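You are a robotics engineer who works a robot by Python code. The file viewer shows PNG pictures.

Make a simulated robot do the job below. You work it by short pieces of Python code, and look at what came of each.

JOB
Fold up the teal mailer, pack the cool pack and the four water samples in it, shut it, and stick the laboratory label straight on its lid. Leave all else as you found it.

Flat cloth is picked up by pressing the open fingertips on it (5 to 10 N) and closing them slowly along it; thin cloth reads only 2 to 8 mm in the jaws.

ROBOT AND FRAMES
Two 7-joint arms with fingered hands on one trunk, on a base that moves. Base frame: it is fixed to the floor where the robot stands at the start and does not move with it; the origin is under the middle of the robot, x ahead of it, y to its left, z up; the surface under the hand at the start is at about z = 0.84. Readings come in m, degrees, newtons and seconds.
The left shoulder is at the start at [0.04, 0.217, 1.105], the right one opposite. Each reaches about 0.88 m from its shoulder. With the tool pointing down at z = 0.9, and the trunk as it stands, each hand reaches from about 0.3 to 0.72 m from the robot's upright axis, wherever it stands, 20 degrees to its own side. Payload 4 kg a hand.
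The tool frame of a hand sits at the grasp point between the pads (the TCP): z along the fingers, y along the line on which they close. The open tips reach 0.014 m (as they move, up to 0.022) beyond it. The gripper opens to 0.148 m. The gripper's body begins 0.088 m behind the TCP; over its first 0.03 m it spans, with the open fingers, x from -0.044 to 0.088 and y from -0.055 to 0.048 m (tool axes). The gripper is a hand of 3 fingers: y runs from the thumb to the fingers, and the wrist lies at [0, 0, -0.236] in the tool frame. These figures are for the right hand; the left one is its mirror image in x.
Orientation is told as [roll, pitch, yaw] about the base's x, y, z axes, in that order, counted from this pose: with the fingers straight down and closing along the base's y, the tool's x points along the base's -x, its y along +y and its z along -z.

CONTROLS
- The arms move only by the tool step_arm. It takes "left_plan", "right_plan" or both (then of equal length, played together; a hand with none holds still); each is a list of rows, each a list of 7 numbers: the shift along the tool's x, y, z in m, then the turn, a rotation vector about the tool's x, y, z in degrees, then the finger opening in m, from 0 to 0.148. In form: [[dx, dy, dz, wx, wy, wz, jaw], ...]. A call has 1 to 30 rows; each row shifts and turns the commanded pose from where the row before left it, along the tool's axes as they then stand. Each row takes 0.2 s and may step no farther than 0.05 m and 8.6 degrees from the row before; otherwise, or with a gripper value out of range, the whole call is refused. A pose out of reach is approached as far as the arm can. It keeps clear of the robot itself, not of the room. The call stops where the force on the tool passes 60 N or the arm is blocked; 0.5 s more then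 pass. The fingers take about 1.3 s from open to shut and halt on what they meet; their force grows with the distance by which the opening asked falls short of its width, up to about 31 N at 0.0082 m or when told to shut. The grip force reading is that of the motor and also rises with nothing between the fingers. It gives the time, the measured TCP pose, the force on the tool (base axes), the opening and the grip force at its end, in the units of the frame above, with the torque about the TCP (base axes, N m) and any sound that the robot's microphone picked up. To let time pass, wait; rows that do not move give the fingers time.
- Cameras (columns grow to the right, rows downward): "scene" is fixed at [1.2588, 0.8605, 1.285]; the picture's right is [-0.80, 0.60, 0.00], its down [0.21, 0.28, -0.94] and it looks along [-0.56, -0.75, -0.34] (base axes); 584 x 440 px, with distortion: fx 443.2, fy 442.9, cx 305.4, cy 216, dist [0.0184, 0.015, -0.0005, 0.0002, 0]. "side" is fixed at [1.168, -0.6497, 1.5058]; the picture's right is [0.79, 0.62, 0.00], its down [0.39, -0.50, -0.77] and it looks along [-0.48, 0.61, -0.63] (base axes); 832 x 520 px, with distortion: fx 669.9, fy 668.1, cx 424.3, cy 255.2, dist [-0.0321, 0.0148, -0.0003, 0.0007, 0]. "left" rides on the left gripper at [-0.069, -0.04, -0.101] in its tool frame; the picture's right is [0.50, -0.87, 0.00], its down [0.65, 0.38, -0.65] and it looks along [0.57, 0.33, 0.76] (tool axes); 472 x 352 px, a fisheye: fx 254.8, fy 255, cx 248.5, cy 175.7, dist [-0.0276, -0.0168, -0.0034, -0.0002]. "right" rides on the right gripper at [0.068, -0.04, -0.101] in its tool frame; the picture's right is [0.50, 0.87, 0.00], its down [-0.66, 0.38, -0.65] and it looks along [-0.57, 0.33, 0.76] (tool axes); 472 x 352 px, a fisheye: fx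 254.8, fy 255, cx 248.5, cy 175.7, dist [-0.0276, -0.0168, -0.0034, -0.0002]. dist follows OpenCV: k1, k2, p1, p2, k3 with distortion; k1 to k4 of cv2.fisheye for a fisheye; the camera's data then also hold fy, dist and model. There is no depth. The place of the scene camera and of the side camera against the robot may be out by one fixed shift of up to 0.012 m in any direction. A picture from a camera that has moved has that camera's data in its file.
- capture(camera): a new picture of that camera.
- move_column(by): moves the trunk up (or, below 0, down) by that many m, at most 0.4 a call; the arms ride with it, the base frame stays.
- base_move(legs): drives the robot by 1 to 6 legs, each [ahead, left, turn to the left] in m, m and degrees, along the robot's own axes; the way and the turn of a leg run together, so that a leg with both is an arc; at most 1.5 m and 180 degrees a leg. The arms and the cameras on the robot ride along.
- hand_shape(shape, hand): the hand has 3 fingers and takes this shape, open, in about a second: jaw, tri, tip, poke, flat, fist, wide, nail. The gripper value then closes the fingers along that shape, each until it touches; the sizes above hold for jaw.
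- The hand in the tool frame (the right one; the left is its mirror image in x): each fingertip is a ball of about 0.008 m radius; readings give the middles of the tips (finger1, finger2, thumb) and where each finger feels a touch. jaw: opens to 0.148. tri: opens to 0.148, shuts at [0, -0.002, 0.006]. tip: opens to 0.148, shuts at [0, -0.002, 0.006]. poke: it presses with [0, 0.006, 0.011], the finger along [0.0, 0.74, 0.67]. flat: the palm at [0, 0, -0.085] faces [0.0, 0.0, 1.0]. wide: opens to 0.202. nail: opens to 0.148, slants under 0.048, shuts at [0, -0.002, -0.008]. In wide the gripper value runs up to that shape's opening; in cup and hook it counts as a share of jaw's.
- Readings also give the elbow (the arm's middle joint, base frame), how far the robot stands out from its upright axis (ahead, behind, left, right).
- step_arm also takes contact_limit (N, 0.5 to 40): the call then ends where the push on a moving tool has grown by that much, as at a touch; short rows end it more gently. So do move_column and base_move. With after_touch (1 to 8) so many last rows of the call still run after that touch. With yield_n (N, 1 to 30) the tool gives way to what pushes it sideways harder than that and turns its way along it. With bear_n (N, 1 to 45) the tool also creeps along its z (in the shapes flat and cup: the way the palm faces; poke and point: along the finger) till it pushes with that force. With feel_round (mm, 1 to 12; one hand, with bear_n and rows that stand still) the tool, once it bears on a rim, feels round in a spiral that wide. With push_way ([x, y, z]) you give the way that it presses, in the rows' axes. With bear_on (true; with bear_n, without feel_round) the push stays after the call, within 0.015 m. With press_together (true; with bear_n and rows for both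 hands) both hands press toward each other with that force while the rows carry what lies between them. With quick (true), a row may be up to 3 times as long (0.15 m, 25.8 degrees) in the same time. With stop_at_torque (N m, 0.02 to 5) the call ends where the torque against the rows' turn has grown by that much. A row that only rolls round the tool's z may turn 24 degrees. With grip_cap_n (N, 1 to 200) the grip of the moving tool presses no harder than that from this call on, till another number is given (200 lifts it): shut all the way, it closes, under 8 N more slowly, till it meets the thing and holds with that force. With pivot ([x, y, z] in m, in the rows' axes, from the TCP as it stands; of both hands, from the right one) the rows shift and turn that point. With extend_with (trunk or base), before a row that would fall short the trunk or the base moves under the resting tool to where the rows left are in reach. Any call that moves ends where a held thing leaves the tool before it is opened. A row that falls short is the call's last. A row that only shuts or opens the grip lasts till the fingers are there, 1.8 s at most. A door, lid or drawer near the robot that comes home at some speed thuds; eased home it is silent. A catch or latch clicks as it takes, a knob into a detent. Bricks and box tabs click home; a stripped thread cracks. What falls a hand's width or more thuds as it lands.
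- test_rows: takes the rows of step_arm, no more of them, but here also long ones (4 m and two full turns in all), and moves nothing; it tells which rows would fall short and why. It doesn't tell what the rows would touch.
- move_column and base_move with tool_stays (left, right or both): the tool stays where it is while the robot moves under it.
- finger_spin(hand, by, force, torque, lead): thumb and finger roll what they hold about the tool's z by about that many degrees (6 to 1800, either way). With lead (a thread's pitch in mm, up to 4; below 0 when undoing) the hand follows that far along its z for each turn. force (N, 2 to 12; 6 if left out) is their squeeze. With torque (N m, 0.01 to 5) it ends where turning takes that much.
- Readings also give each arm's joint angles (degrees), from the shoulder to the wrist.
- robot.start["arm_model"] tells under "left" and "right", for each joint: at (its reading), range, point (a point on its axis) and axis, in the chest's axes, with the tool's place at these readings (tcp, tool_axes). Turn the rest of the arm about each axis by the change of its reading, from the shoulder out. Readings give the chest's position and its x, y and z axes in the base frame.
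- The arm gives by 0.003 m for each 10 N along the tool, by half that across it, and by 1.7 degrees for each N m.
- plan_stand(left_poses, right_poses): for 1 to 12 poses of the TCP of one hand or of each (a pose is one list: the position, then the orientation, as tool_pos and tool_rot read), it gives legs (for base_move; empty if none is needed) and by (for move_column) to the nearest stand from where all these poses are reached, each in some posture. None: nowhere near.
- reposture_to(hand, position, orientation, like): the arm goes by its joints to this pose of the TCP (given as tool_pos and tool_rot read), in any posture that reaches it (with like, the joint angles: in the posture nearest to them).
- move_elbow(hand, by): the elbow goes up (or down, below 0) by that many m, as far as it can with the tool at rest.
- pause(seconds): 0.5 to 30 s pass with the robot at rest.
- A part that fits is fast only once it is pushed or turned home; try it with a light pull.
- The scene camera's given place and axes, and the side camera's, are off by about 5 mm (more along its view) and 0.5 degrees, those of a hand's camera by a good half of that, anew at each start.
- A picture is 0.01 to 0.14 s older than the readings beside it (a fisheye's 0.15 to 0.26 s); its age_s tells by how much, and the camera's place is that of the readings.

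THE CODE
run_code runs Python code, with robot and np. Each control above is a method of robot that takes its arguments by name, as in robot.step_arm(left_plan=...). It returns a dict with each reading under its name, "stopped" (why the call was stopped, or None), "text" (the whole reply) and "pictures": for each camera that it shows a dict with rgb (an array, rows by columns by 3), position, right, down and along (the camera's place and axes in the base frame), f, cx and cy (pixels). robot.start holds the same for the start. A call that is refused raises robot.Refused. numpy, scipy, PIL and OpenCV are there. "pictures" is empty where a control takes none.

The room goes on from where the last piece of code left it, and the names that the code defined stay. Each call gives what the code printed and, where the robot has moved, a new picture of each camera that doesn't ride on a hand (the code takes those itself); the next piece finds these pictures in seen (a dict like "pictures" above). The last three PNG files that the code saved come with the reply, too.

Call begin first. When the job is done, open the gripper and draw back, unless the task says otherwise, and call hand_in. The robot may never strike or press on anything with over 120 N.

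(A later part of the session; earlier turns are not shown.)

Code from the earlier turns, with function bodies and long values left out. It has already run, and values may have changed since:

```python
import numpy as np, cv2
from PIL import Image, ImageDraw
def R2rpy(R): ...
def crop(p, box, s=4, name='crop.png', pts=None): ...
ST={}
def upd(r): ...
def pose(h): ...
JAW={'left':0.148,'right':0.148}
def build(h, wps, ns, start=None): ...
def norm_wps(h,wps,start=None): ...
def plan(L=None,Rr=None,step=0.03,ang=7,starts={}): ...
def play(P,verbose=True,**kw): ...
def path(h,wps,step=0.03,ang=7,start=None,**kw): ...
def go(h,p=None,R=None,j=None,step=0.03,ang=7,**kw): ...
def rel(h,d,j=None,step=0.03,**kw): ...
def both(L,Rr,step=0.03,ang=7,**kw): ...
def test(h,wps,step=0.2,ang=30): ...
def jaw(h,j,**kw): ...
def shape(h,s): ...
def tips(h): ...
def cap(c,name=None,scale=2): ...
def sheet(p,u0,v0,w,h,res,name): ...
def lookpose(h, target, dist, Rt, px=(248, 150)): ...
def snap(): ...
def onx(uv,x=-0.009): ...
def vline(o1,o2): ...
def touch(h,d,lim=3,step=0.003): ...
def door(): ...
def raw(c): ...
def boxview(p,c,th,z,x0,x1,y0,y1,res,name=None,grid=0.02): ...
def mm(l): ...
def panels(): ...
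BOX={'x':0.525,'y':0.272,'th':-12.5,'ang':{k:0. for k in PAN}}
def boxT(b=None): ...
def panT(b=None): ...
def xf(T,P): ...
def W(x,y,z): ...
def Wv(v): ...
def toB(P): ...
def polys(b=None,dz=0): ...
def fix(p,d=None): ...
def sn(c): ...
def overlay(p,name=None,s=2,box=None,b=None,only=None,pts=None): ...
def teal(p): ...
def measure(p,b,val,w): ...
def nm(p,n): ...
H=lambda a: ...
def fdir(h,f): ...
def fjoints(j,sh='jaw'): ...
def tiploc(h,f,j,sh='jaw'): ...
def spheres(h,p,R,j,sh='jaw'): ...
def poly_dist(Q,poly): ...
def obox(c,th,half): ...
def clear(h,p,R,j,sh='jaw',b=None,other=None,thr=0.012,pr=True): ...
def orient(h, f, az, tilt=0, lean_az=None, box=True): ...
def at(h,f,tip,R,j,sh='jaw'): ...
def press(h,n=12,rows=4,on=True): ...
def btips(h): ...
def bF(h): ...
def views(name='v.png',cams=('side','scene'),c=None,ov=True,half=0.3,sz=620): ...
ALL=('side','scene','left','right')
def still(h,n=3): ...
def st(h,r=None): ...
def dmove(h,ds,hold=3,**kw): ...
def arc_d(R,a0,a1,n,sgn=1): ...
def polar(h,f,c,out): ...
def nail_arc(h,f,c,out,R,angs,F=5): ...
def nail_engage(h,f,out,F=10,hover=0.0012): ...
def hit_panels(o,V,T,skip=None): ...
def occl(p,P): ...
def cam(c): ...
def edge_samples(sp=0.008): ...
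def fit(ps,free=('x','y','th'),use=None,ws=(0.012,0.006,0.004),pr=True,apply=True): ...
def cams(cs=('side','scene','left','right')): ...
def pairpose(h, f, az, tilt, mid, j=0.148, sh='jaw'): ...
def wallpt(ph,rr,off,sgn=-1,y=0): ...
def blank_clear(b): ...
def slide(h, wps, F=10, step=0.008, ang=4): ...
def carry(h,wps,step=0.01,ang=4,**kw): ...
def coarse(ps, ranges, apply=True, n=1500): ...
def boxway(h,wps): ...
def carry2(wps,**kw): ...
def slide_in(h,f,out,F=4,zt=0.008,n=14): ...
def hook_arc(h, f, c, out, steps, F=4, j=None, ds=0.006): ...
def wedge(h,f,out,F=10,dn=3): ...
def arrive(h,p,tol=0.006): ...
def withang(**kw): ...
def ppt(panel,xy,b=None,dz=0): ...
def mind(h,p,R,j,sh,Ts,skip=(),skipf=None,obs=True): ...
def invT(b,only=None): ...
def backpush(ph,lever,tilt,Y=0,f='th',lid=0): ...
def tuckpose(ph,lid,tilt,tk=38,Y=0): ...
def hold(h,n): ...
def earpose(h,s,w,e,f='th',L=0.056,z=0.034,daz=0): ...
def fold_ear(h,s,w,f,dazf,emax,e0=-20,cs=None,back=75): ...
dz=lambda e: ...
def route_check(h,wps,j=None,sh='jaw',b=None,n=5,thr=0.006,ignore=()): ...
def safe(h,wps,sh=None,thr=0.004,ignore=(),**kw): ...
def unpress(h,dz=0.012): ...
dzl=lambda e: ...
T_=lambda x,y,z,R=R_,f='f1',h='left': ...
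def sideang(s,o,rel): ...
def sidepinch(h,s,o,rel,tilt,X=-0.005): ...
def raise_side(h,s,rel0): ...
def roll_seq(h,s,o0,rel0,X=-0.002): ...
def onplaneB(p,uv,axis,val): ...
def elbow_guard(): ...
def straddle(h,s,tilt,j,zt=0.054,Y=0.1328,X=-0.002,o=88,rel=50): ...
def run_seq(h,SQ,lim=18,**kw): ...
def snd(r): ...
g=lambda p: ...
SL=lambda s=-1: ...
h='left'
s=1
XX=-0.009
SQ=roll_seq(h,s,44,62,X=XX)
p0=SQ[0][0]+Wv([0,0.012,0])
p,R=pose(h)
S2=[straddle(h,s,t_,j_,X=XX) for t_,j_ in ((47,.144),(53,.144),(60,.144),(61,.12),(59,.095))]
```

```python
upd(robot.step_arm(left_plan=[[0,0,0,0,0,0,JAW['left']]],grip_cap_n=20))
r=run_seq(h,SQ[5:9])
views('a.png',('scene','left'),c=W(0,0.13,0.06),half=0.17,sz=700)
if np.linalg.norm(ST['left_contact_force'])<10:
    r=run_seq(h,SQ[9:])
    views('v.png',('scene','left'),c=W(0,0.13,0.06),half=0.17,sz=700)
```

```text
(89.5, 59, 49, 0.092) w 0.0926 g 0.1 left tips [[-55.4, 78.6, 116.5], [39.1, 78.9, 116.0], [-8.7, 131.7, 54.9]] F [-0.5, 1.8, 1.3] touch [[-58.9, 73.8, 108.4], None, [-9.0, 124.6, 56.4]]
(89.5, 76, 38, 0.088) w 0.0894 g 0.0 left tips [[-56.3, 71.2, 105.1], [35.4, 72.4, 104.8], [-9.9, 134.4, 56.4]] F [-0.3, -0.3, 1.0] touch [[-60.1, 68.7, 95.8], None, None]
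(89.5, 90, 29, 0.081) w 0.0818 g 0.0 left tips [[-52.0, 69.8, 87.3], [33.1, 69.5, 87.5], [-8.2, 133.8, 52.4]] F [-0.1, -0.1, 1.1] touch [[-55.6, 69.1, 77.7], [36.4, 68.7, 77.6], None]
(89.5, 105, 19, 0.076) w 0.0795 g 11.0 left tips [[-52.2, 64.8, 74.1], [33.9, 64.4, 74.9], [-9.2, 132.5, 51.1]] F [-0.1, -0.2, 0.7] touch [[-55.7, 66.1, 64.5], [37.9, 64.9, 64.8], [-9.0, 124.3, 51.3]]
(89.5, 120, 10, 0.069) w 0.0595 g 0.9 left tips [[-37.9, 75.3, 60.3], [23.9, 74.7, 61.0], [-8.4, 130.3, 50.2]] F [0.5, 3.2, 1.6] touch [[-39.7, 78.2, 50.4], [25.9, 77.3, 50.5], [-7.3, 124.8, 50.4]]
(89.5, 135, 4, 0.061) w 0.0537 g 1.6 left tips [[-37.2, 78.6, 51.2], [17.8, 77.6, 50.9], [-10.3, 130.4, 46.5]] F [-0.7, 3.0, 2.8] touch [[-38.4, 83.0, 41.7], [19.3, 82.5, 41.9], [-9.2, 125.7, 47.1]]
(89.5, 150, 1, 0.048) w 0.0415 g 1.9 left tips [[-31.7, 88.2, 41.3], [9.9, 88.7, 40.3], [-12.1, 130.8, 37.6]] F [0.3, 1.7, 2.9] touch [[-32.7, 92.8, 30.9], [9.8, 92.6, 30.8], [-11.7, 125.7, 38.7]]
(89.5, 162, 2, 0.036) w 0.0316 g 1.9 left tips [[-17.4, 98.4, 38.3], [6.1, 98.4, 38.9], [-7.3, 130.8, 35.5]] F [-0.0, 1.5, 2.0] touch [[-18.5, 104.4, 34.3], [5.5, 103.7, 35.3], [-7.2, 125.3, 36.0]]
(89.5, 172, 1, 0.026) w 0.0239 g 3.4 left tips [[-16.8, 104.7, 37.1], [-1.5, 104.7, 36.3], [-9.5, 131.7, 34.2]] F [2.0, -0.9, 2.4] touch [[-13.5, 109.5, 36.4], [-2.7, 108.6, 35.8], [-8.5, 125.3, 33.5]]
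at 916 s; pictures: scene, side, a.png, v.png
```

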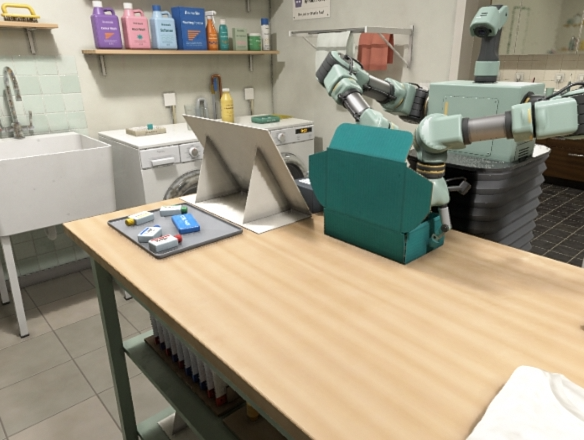

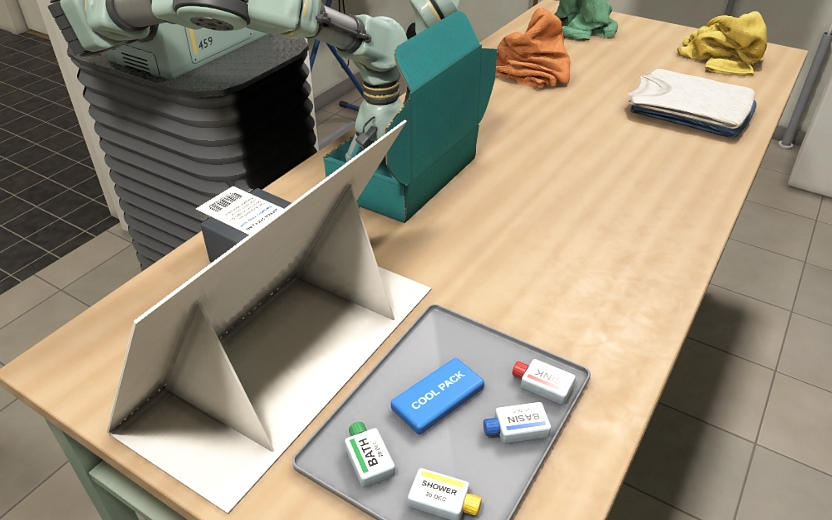

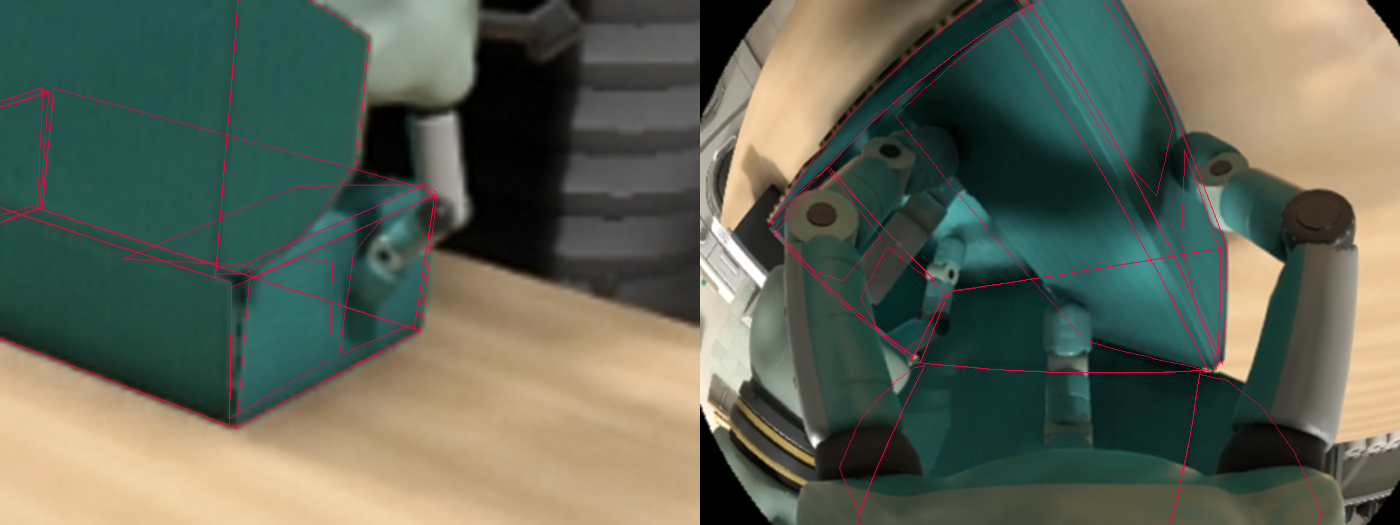

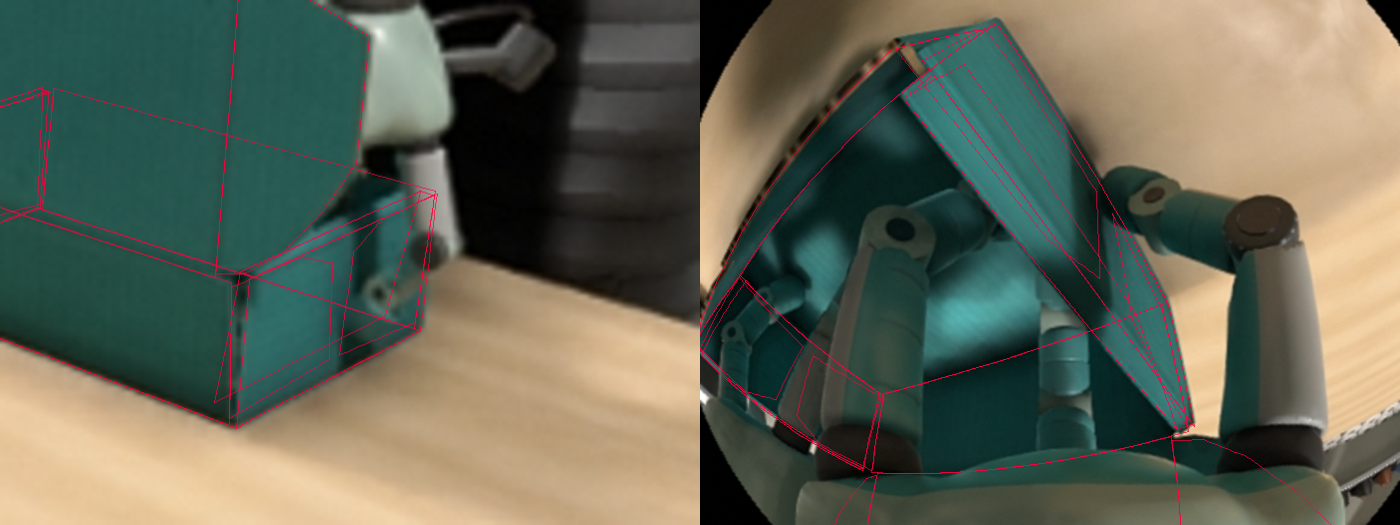

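```python
r=upd(robot.step_arm(left_plan=[[0,0,0,0,0,0,j] for j in (0.02,0.014,0.008,0,0,0)],grip_cap_n=22)); JAW[h]=0; st(h,r); snd(r)
r=upd(robot.step_arm(left_plan=[[0,0,0,0,0,0,0]]*3,bear_n=24)); st(h,r); snd(r)
r=upd(robot.step_arm(left_plan=[[0,0,-0.003,0,0,0,0.03],[0,0,-0.003,0,0,0,0.045],[0,0,0,0,0,0,0.055]])); JAW[h]=0.055; st(h,r); snd(r)
R=orient(h,'th',90,2,180)
r=path(h,[(W(-0.008,0.111,0.07),R,0.06),(W(-0.008,0.113,0.112),R,0.06)],step=0.012,verbose=False); st(h,r)
pl=cam('left')
a=crop(g(pl),(100,0,340,250),4.5,'z.png',pts=[W(x,y,0.080) for x in(-0.076,0,0.076) for y in(0.128,0.118)])
```

```text
left tips [[-13.7, 107.8, 35.2], [-2.8, 108.2, 34.8], [-9.0, 129.2, 32.2]] F [-0.7, 2.6, 0.4] touch [None, None, [-7.7, 124.0, 32.1]]
left tips [[-13.7, 109.7, 33.5], [-2.1, 109.0, 33.7], [-8.1, 129.1, 29.9]] F [-2.5, 6.4, 19.9] touch [None, None, [-8.0, 125.2, 30.7]]
left tips [[-39.9, 95.1, 23.1], [20.7, 94.3, 23.6], [-8.8, 147.0, 23.0]] F [-0.0, -0.2, -0.8] touch [[-40.0, 102.5, 21.4], [19.7, 101.3, 21.3], None]
left tips [[-41.6, 94.3, 104.9], [25.3, 94.6, 106.9], [-8.2, 151.7, 106.4]] F [0.2, -1.5, 0.5] touch None
at 924 s; pictures: scene, side, z.png
```

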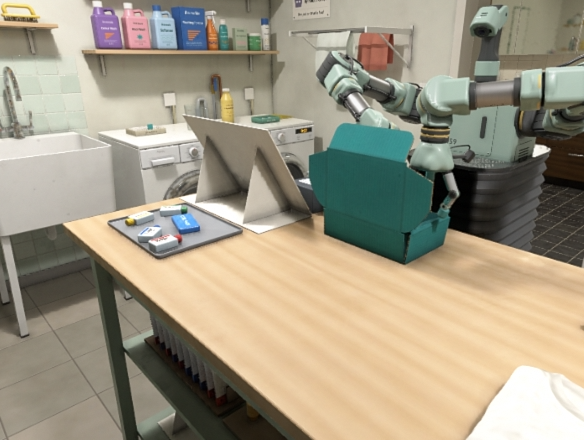

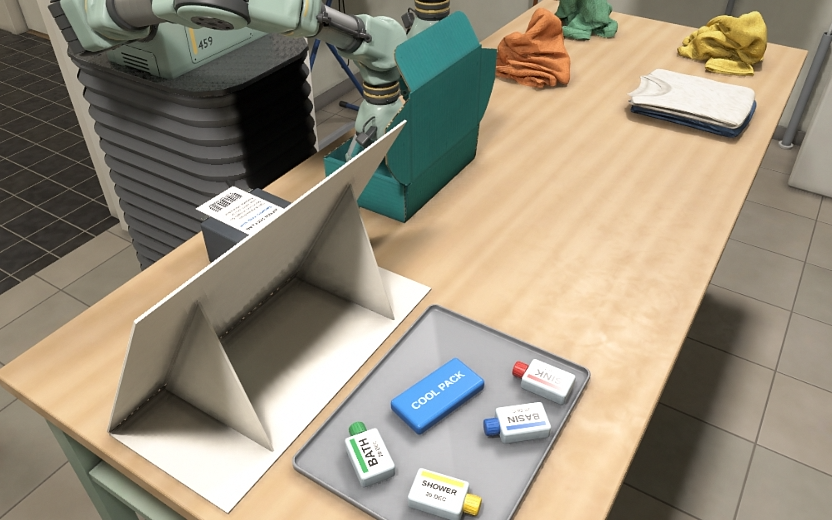

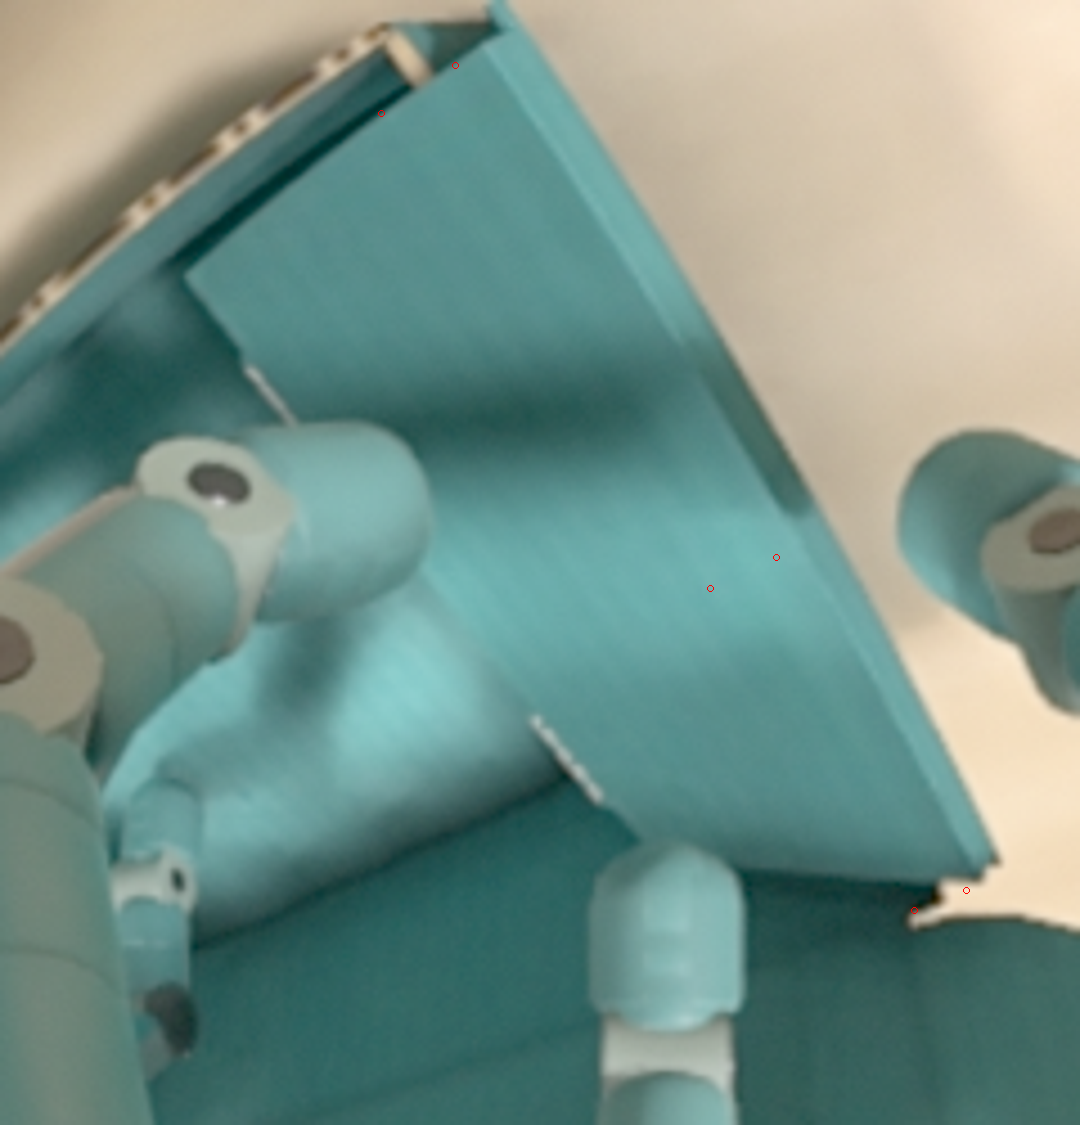

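```python
R=orient(h,'th',90,0)
r=go(h,W(-0.006,0.1295+0.0187,0.104),R,step=0.01,verbose=False); st(h,r)
r=rel(h,[0,0,-0.014],step=0.002,contact_limit=3,verbose=False); st(h,r)
r=upd(robot.step_arm(left_plan=[[0,0,0,0,0,0,0.06]]*3,bear_n=9)); st(h,r)
d=R.T@Wv([0,-0.002,0])
r=upd(robot.step_arm(left_plan=[[*d,0,0,0,0.06]]*4+[[0,0,0,0,0,0,0.06]]*2,bear_n=9)); st(h,r); snd(r)
views('v.png',('scene','left'),c=W(0,0.13,0.06),half=0.12,sz=700,ov=False)
```

```text
left tips [[-39.7, 127.2, 98.5], [27.2, 127.3, 98.4], [-6.2, 184.5, 99.2]] F [-1.1, 0.0, 0.4] touch None
STOP: stopped in row 7 (left hand): the force on the tool changed by as much as was asked; the commanded pose now li
left tips [[-39.0, 128.5, 90.7], [27.9, 128.6, 90.7], [-5.5, 185.8, 91.3]] F [0.8, 0.2, 0.9] touch None
left tips [[-38.1, 129.2, 90.8], [28.1, 127.7, 89.8], [-5.2, 185.0, 89.9]] F [-0.6, 0.2, 10.4] touch [[-38.3, 128.5, 80.5], [27.7, 127.3, 81.1], None]
left tips [[-36.9, 121.2, 89.9], [28.3, 120.1, 89.5], [-4.0, 177.3, 90.0]] F [-1.9, 1.6, 8.0] touch [[-37.8, 122.7, 81.0], [30.2, 122.8, 80.8], None]
at 930 s; pictures: scene, side, v.png
```

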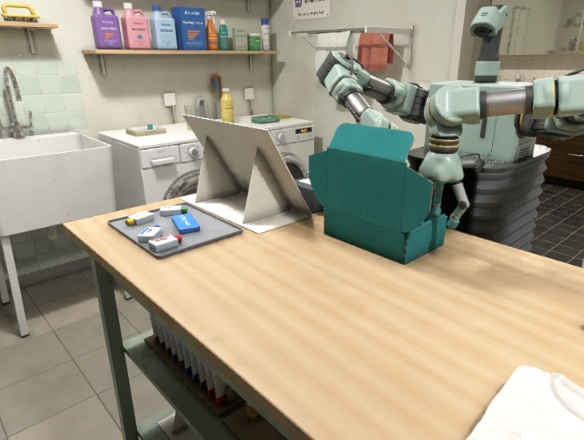

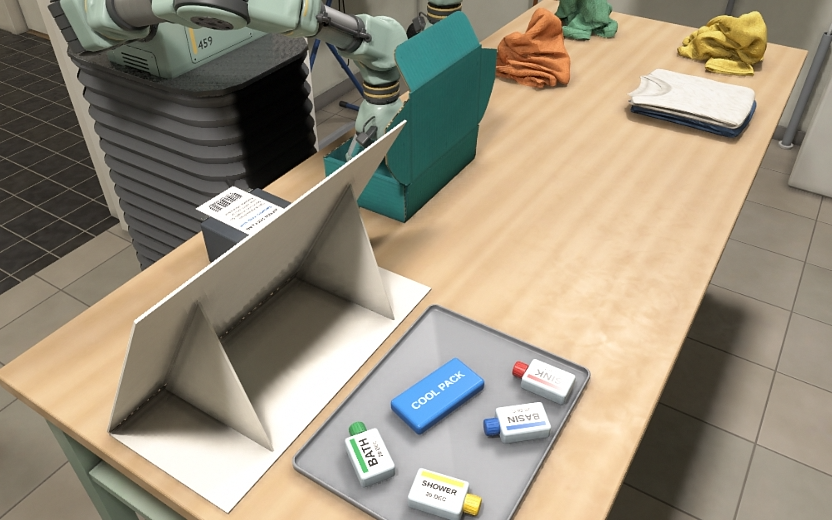

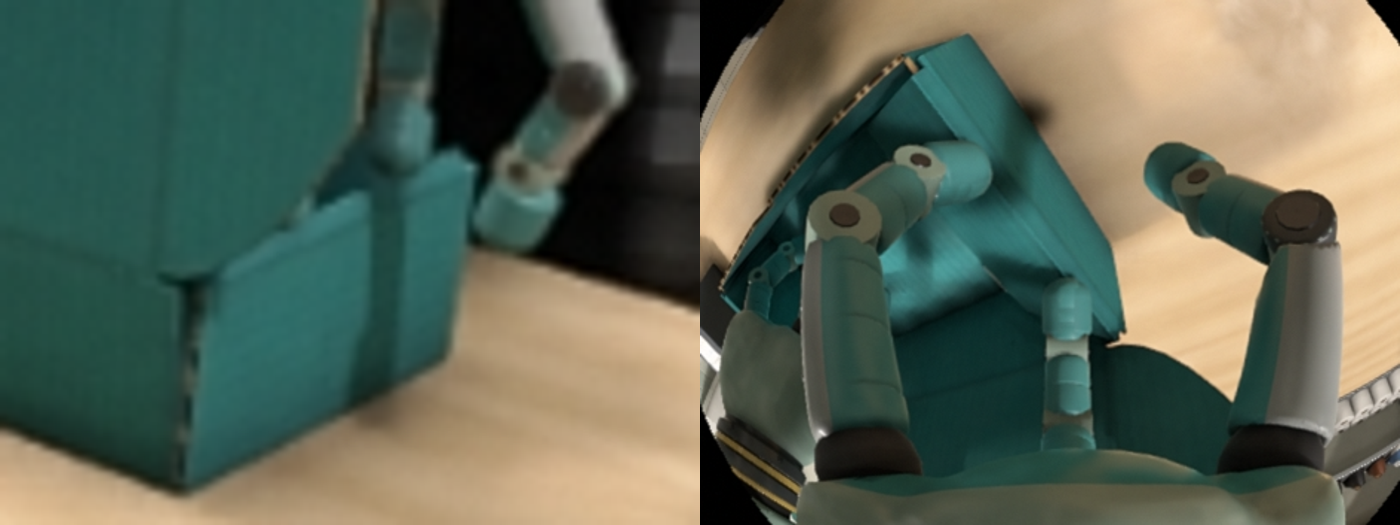

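```python
d=R.T@Wv([0,-0.001,0])
for n,k in ((18,2),(25,2),(30,1)):
    r=upd(robot.step_arm(left_plan=[[*d,0,0,0,0.06]]*k+[[0,0,0,0,0,0,0.06]]*3,bear_n=n)); st(h,r); snd(r)
    t=ST['left_touch']; 
    if btips(h)[0][2]<86: break
pr=cam('right')
views('v.png',('right','left'),c=W(0,0.13,0.06),half=0.12,sz=700,ov=False)
```

```text
left tips [[-38.8, 119.0, 89.6], [27.1, 117.9, 88.9], [-5.9, 175.1, 89.2]] F [-1.5, -0.5, 18.3] touch [[-40.1, 119.9, 80.2], [28.5, 119.4, 80.7], None]
left tips [[-38.7, 116.1, 86.1], [27.4, 115.2, 86.0], [-5.6, 171.6, 85.6]] F [-0.7, 1.7, 22.8] touch [[-39.2, 117.2, 76.2], [28.5, 117.0, 77.0], None]
left tips [[-38.0, 116.1, 85.9], [27.0, 117.1, 86.8], [-5.5, 172.4, 84.4]] F [-2.0, 3.9, 30.8] touch [[-38.9, 119.6, 76.9], [27.2, 118.5, 76.8], None]
at 934 s; pictures: scene, side, v.png
```

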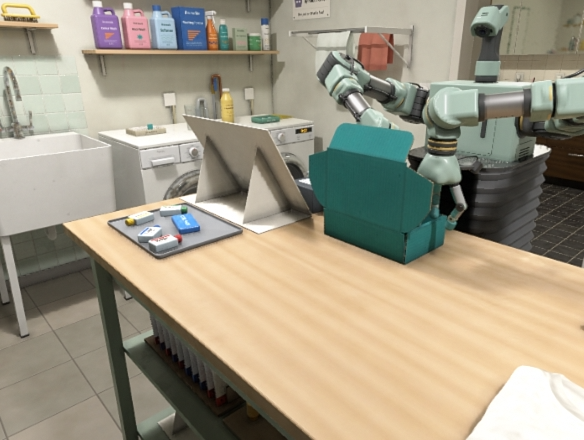

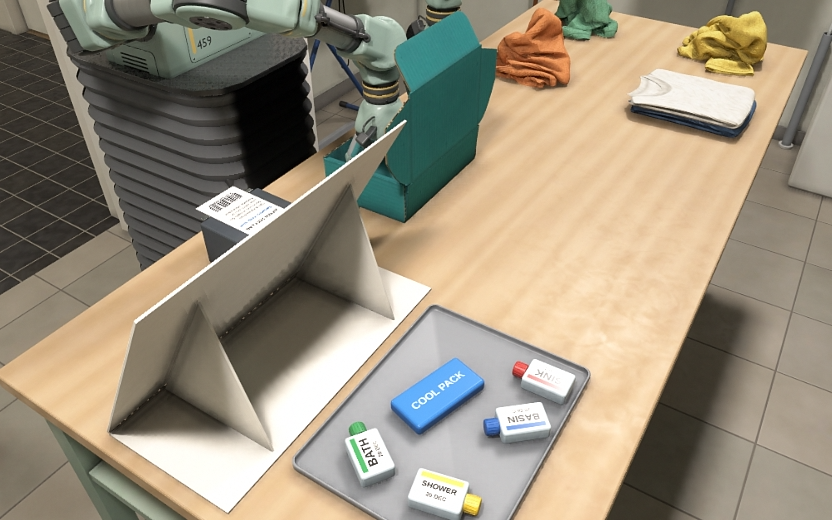

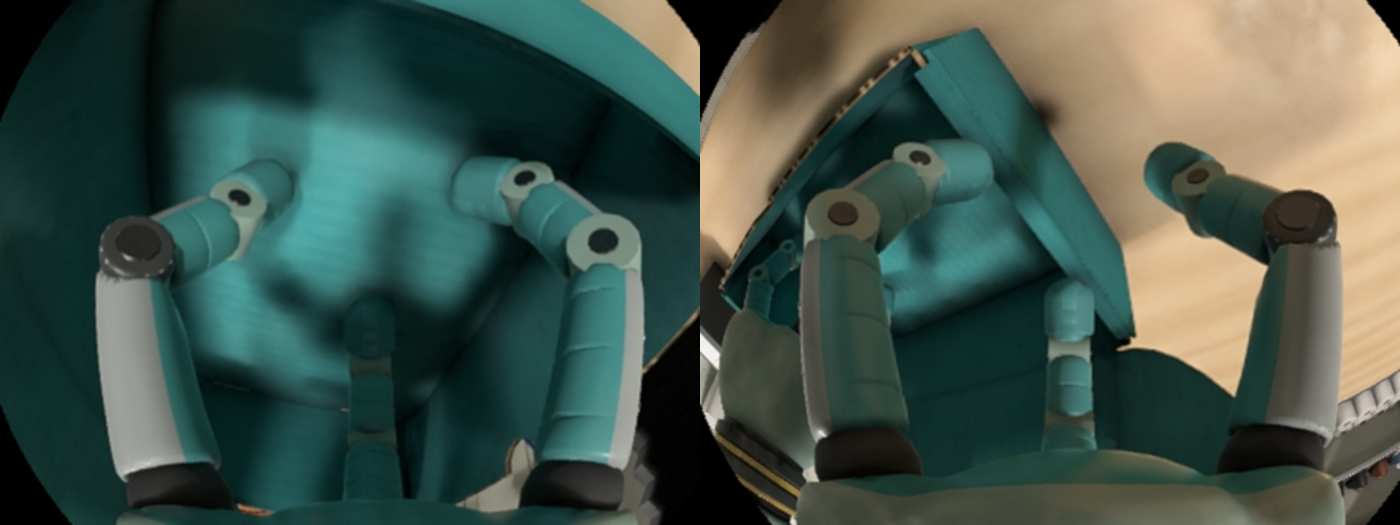

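```python
BOX['ang'].update(sideL=90,spL=85,inL=80)
unpress(h,0.018)
pr=cam('right'); a=crop(g(pr),(110,200,330,320),5,None,pts=SL(1))
R=orient(h,'th',90,1.5,180)
r=path(h,[(W(-0.007,0.105,0.108),R,0.075),(W(-0.007,0.105,0.07),R,0.075),(W(-0.007,0.1135,0.038),R,0.075)],step=0.01,verbose=False); st(h,r)
for js in ((0.062,0.05,0.042,0.035,0.03),(0.026,0.022,0.018,0.012,0.006,0,0,0)):
    r=upd(robot.step_arm(left_plan=[[0,0,0,0,0,0,j] for j in js],grip_cap_n=22)); JAW[h]=js[-1]; st(h,r); snd(r); print(ST['left_gripper_width'],ST['left_gripper_force'])
r=upd(robot.step_arm(left_plan=[[0,0,0,0,0,0,0]]*3,bear_n=24)); st(h,r); snd(r)
r=upd(robot.step_arm(left_plan=[[0,0,-0.003,0,0,0,0.03],[0,0,-0.003,0,0,0,0.045],[0,0,0,0,0,0,0.06],[0,0,0,0,0,0,0.06]])); JAW[h]=0.06; st(h,r); snd(r)
pr=cam('right'); b_=crop(g(pr),(110,200,330,320),5,None,pts=SL(1))
out=Image.new('RGB',(a.width,a.height*2)); out.paste(a,(0,0)); out.paste(b_,(0,a.height)); out.save('z.png')
```

```text
left tips [[-45.1, 91.0, 31.1], [33.6, 91.3, 32.2], [-5.9, 159.0, 31.8]] F [-0.4, 0.2, -0.5] touch None
left tips [[-26.3, 101.7, 31.0], [13.4, 101.5, 31.5], [-6.4, 143.7, 31.3]] F [-0.4, -1.0, 0.5] touch None
0.0366 7.9
left tips [[-11.9, 111.9, 36.2], [-1.1, 112.1, 35.5], [-7.3, 131.9, 33.1]] F [0.3, 3.2, -1.4] touch [None, None, [-7.0, 127.3, 32.2]]
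0.02 21.8
left tips [[-10.7, 110.2, 35.2], [-0.9, 110.9, 36.2], [-6.1, 129.5, 32.2]] F [-3.0, 5.4, 19.9] touch [None, None, [-5.6, 125.4, 31.8]]
left tips [[-38.5, 93.8, 22.9], [25.7, 93.1, 24.7], [-6.0, 150.3, 23.0]] F [-0.2, 0.1, 0.6] touch None
at 947 s; pictures: scene, side, z.png
```

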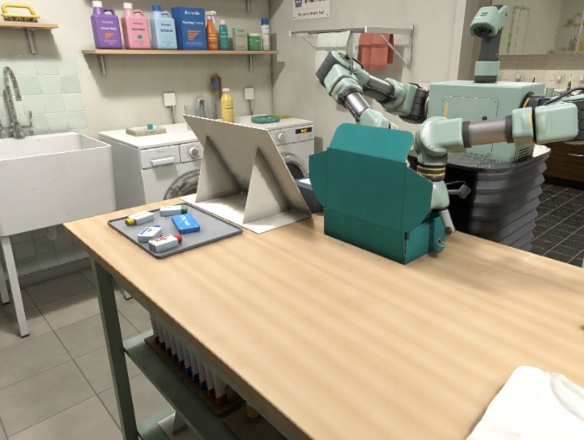

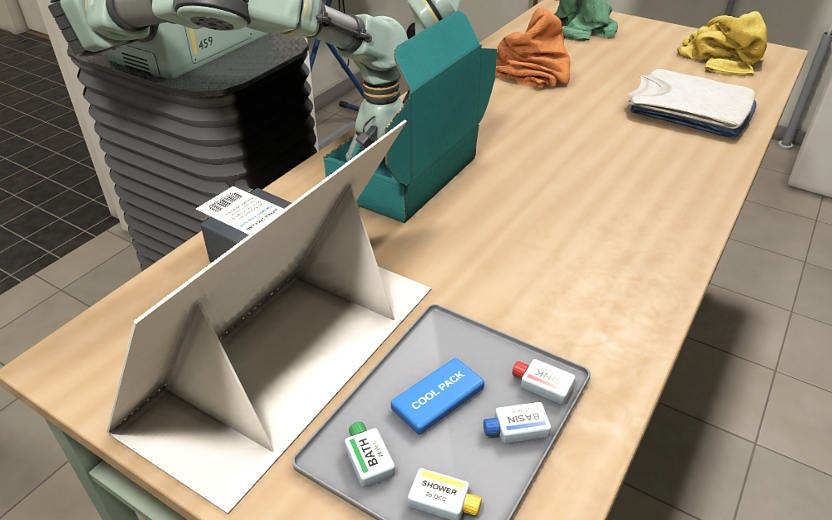

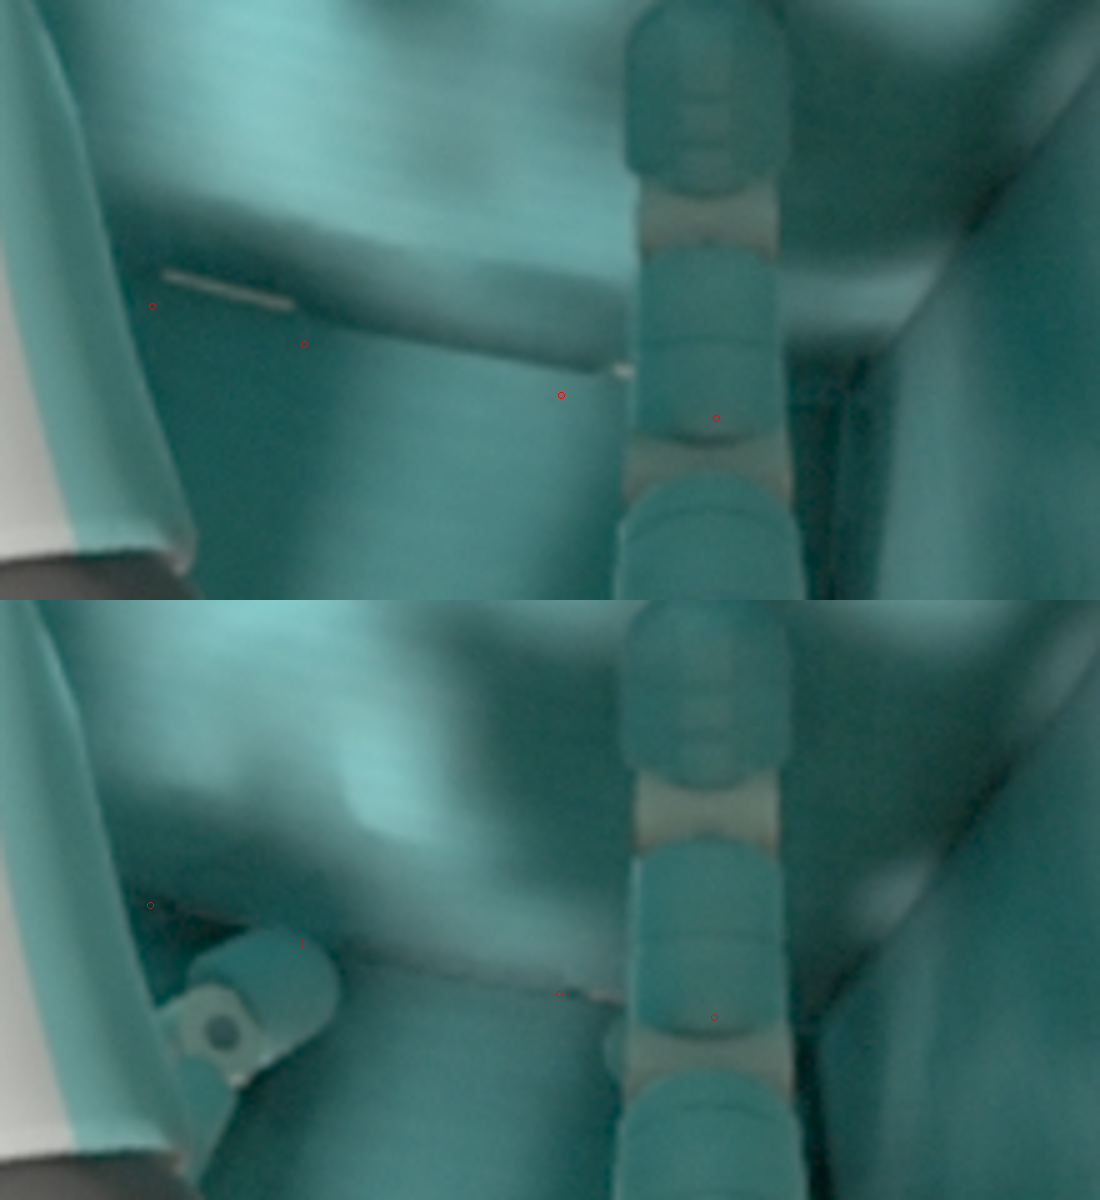

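```python
R=orient(h,'th',90,0)
r=path(h,[(W(-0.007,0.114,0.07),None,0.06),(W(-0.007,0.114,0.105),None,0.06),(W(-0.006,0.117+0.0187,0.102),R,0.06)],step=0.012,verbose=False); st(h,r)
r=rel(h,[0,0,-0.016],step=0.002,contact_limit=3,verbose=False); st(h,r)
for n in (10,20,28):
    r=upd(robot.step_arm(left_plan=[[0,0,0,0,0,0,0.06]]*4,bear_n=n)); st(h,r)
    if btips(h)[0][2]<80 or abs(bF(h)[1])>6: break
pr=cam('right'); b_=crop(g(pr),(110,200,330,320),5,'z.png',pts=SL(1))
```

```text
left tips [[-38.9, 119.1, 95.6], [25.9, 117.8, 96.4], [-6.5, 175.6, 95.9]] F [0.0, -0.4, -0.1] touch None
STOP: stopped in row 8 (left hand): the force on the tool changed by as much as was asked; the commanded pose now li
left tips [[-38.2, 117.0, 86.5], [26.6, 115.7, 87.3], [-5.8, 173.6, 86.8]] F [0.8, 0.9, 1.0] touch [[-39.3, 116.9, 77.7], None, None]
   SOUND click, click
left tips [[-39.4, 117.9, 87.2], [26.2, 116.0, 86.6], [-5.3, 173.5, 85.7]] F [-0.7, -0.5, 10.9] touch [[-37.9, 117.4, 78.1], [27.3, 117.1, 77.6], None]
left tips [[-37.3, 116.3, 85.3], [27.0, 116.3, 86.3], [-5.3, 172.9, 84.3]] F [0.5, 0.2, 17.9] touch [[-37.8, 116.7, 75.7], [27.8, 116.2, 76.1], None]
left tips [[-37.5, 116.7, 86.5], [27.3, 116.1, 84.4], [-4.6, 173.0, 83.8]] F [0.5, -0.1, 29.9] touch [[-38.5, 118.0, 77.4], [29.5, 118.0, 75.9], None]
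at 956 s; pictures: scene, side, z.png
```

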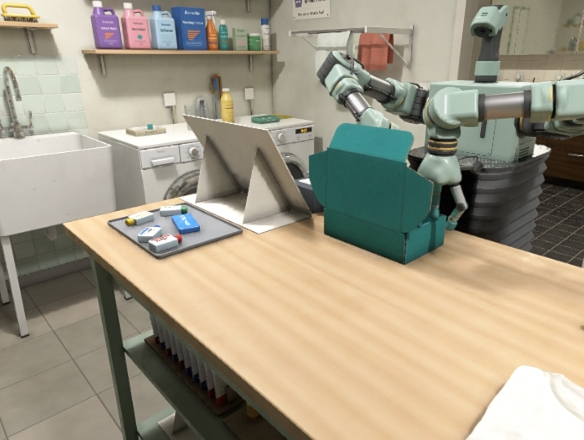

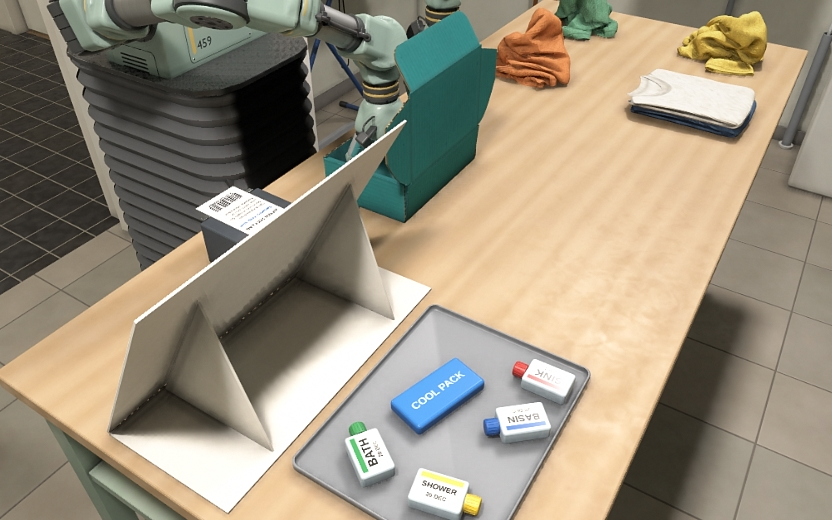

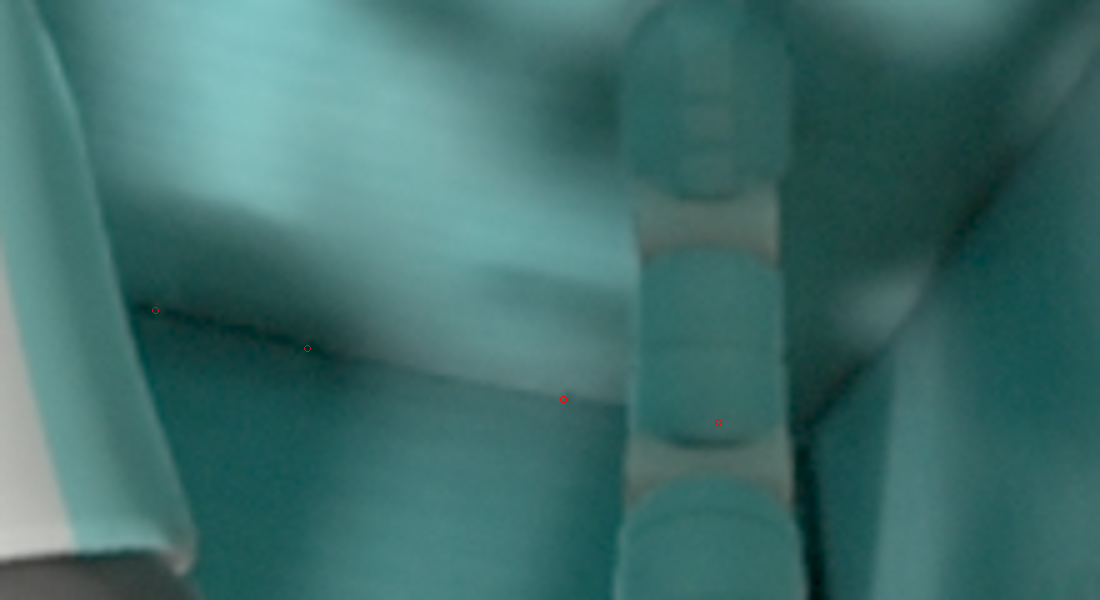

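```python
BOX['ang'].update(sideL=90,spL=90,inL=90,feL=90,beL=90)
unpress(h,0.018)
R=orient(h,'th',90,1.5,180)
r=path(h,[(W(-0.009,0.1135,0.105),R,0.06),(W(-0.009,0.1135,0.04),R,0.06)],step=0.012,verbose=False); st(h,r)
r=jaw(h,0.0,grip_cap_n=22); st(h,r)
unpress('right',0.015)
pr_,Rr_=pose('right')
safe('right',[(W(-0.025,-0.04,0.11),orient('right','th',-15,5,180),0.06),(W(-0.06,-0.10,0.20),orient('right','th',-40,5,180),0.06),(W(-0.16,-0.2,0.26),orient('right','th',-60),0.06)],thr=0.002)
fit(cams(('side','scene','right')),('x','y','th','front','back','lid','tuck'))
print(ST['left joints allow a turn about the tool\'s z of'] if 'left joints allow a turn about the tool\'s z of' in ST else None, ST['left_joint angles'])
views('v.png',ALL,half=0.25)
```

```text
left tips [[-42.0, 93.4, 32.5], [23.1, 93.0, 34.2], [-8.9, 150.7, 32.8]] F [0.3, 0.5, 0.1] touch None
   left_touch [None, None, [0.0011, -0.0118, 0.0055]]
   right_touch [[0.0304, 0.0225, 0.0152], [-0.0297, 0.0229, 0.0149], None]
left pos [0.4819, 0.263, 0.878] rot [0.2, 1.1, -173.0] F [-1.3, -0.9, -0.1] w 0.0097 g 22.1
left tips [[-14.0, 110.2, 33.9], [-3.6, 110.5, 33.9], [-8.7, 129.4, 33.6]] F [-1.4, -0.7, -0.1] touch [None, None, [-7.9, 125.2, 33.1]]
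  route front:16(f1m) tuck:16(wrist) spR:25(f1p) inR:25(f1p)
fit {'x': (0.5058, 0.0001), 'y': (0.1499, 0.0002), 'th': (7.1, 0.1), 'front': (87.1, 0.3), 'back': (85.0, 0.3), 'lid': (5.4, 0.5), 'tuck': (30.2, 0.7)} n [159, 156, 32] med 0.24
[300.0, -70.0] [100.7, 29.9, -103.9, 102.4, -112.4, 94.8, 132.0]
at 967 s; pictures: scene, side, v.png
```

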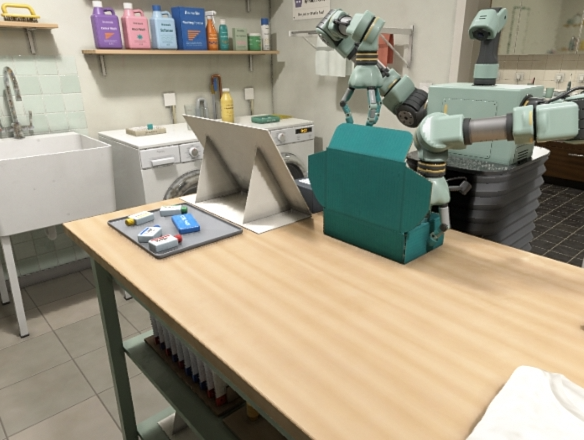

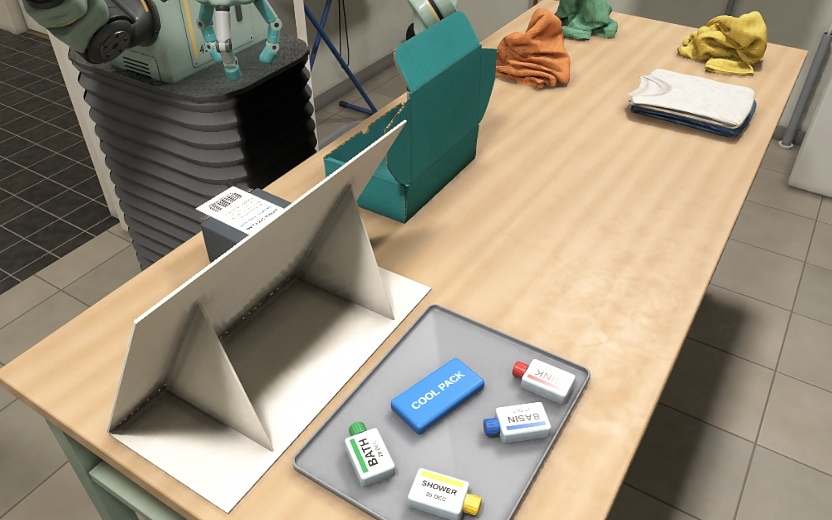

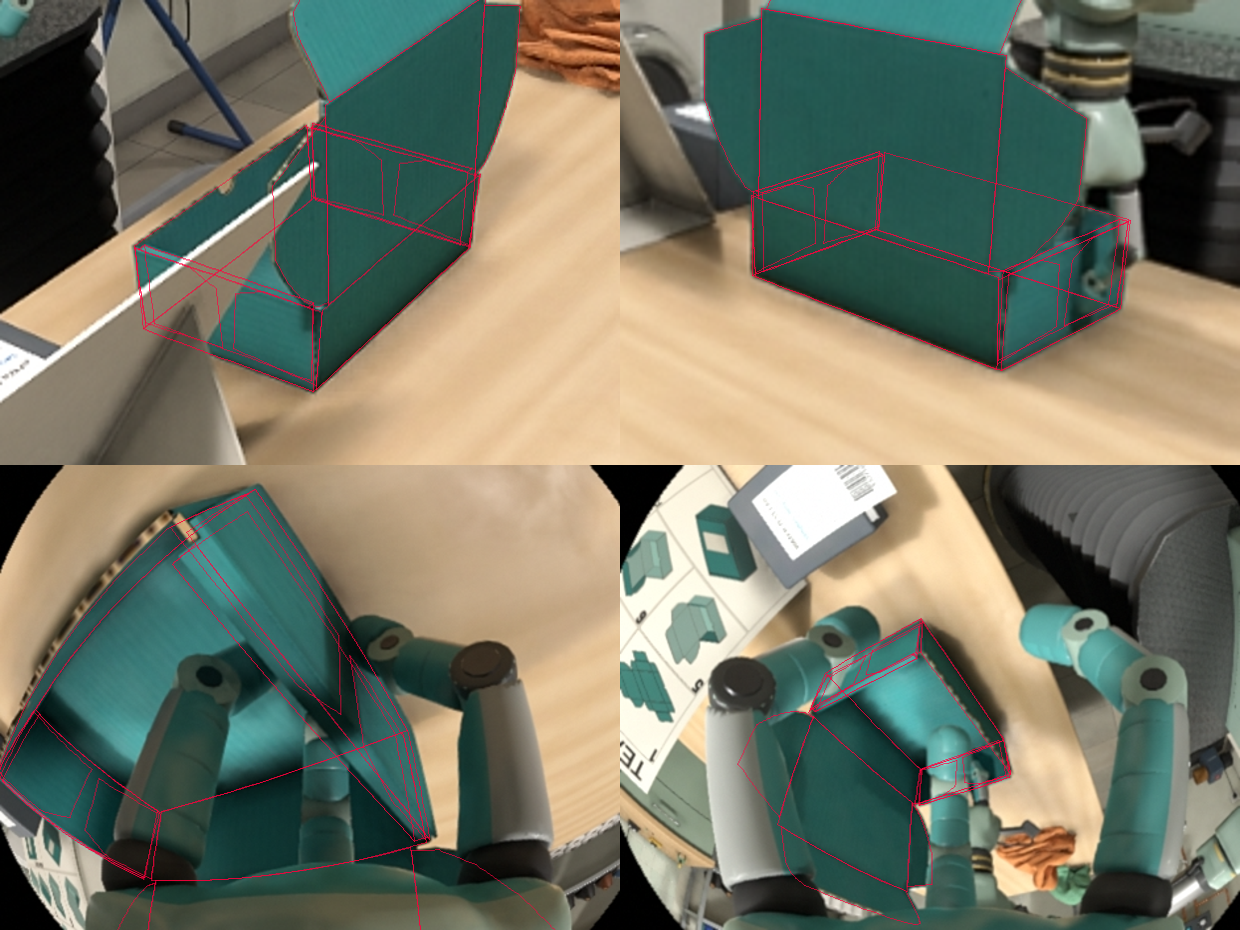

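```python
def lookR(h,az,tilt=35): return orient(h,'f2',az,tilt,az+180,box=False)
print(pose('right')[0],ST['right_tool_rot'],ST['right_elbow'])
Ra=lookR('right',-70,30); print(R2rpy(Ra))
Rm=orient('right','f2',-10,0,box=False); print(R2rpy(Rm))
wps=[([0.36,-0.2,1.2],Rm,0.148),([0.34,-0.40,1.28],Ra,0.148)]
test('right',wps);
```

```text
[ 0.3706 -0.0675  1.1004] [0.0, 0.0, 37.1] [0.2645, -0.3287, 1.354]
[  16.1024  -25.6587 -103.6908]
[  0.       0.     -40.0007]
right test: right hand would fall short: row 5, 6 (row 5: joint 1, 6 at its end (1 is at the shoulder); short by 0.071 m and 22.0 degrees; another posture of the arm reaches the last pose; with extend_with the robot looks for a place from which the rows are in reach)
right fingertips at the last pose, as now bent (base frame): [[0.367, -0.375, 1.265], [0.353, -0.433, 1.293], [0.305, -0.398, 1.265]]
at 967 s; pictures: scene, side
```

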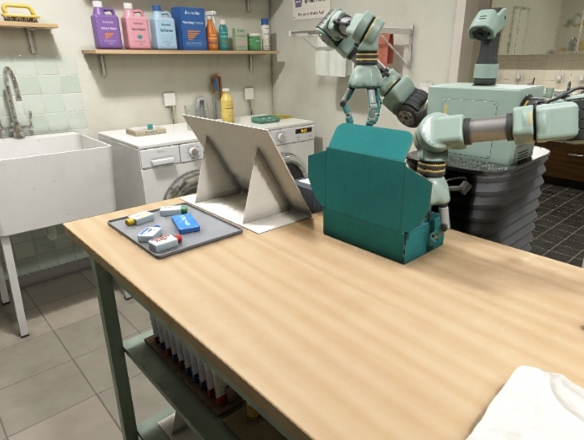

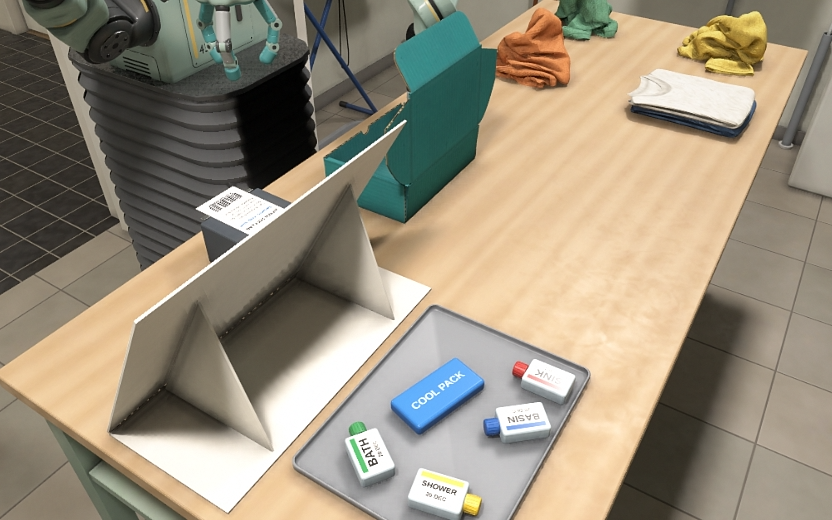

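```python
def lookT(h,az,tilt=85): return orient(h,'f2',az+180,tilt,az+180,box=False)
Ra=lookT('right',-65,88)
wps=[([0.36,-0.2,1.2],orient('right','f2',100,30,140,box=False),0.148),([0.36,-0.40,1.26],lookT('right',-60,60),0.148),([0.38,-0.62,1.32],Ra,0.148)]
r=test('right',wps)
if 'every row' in r['text']:
    r=path('right',wps,step=0.035,ang=7); P1=cam('right'); crop(P1,(0,0,472,352),2.5,'z.png'); print(ST['right_elbow'])
```

```text
right test: right hand would fall short: row 3, 4, 5, 6 (row 3: joint 1, 6 at its end (1 is at the shoulder); short by 0.031 m and 6.0 degrees; another posture of the arm reaches the last pose; with extend_with the robot looks for a place from which the rows are in reach)
right fingertips at the last pose, as now bent (base frame): [[0.354, -0.639, 1.338], [0.383, -0.623, 1.281], [0.414, -0.611, 1.338]]
at 967 s; pictures: scene, side
```

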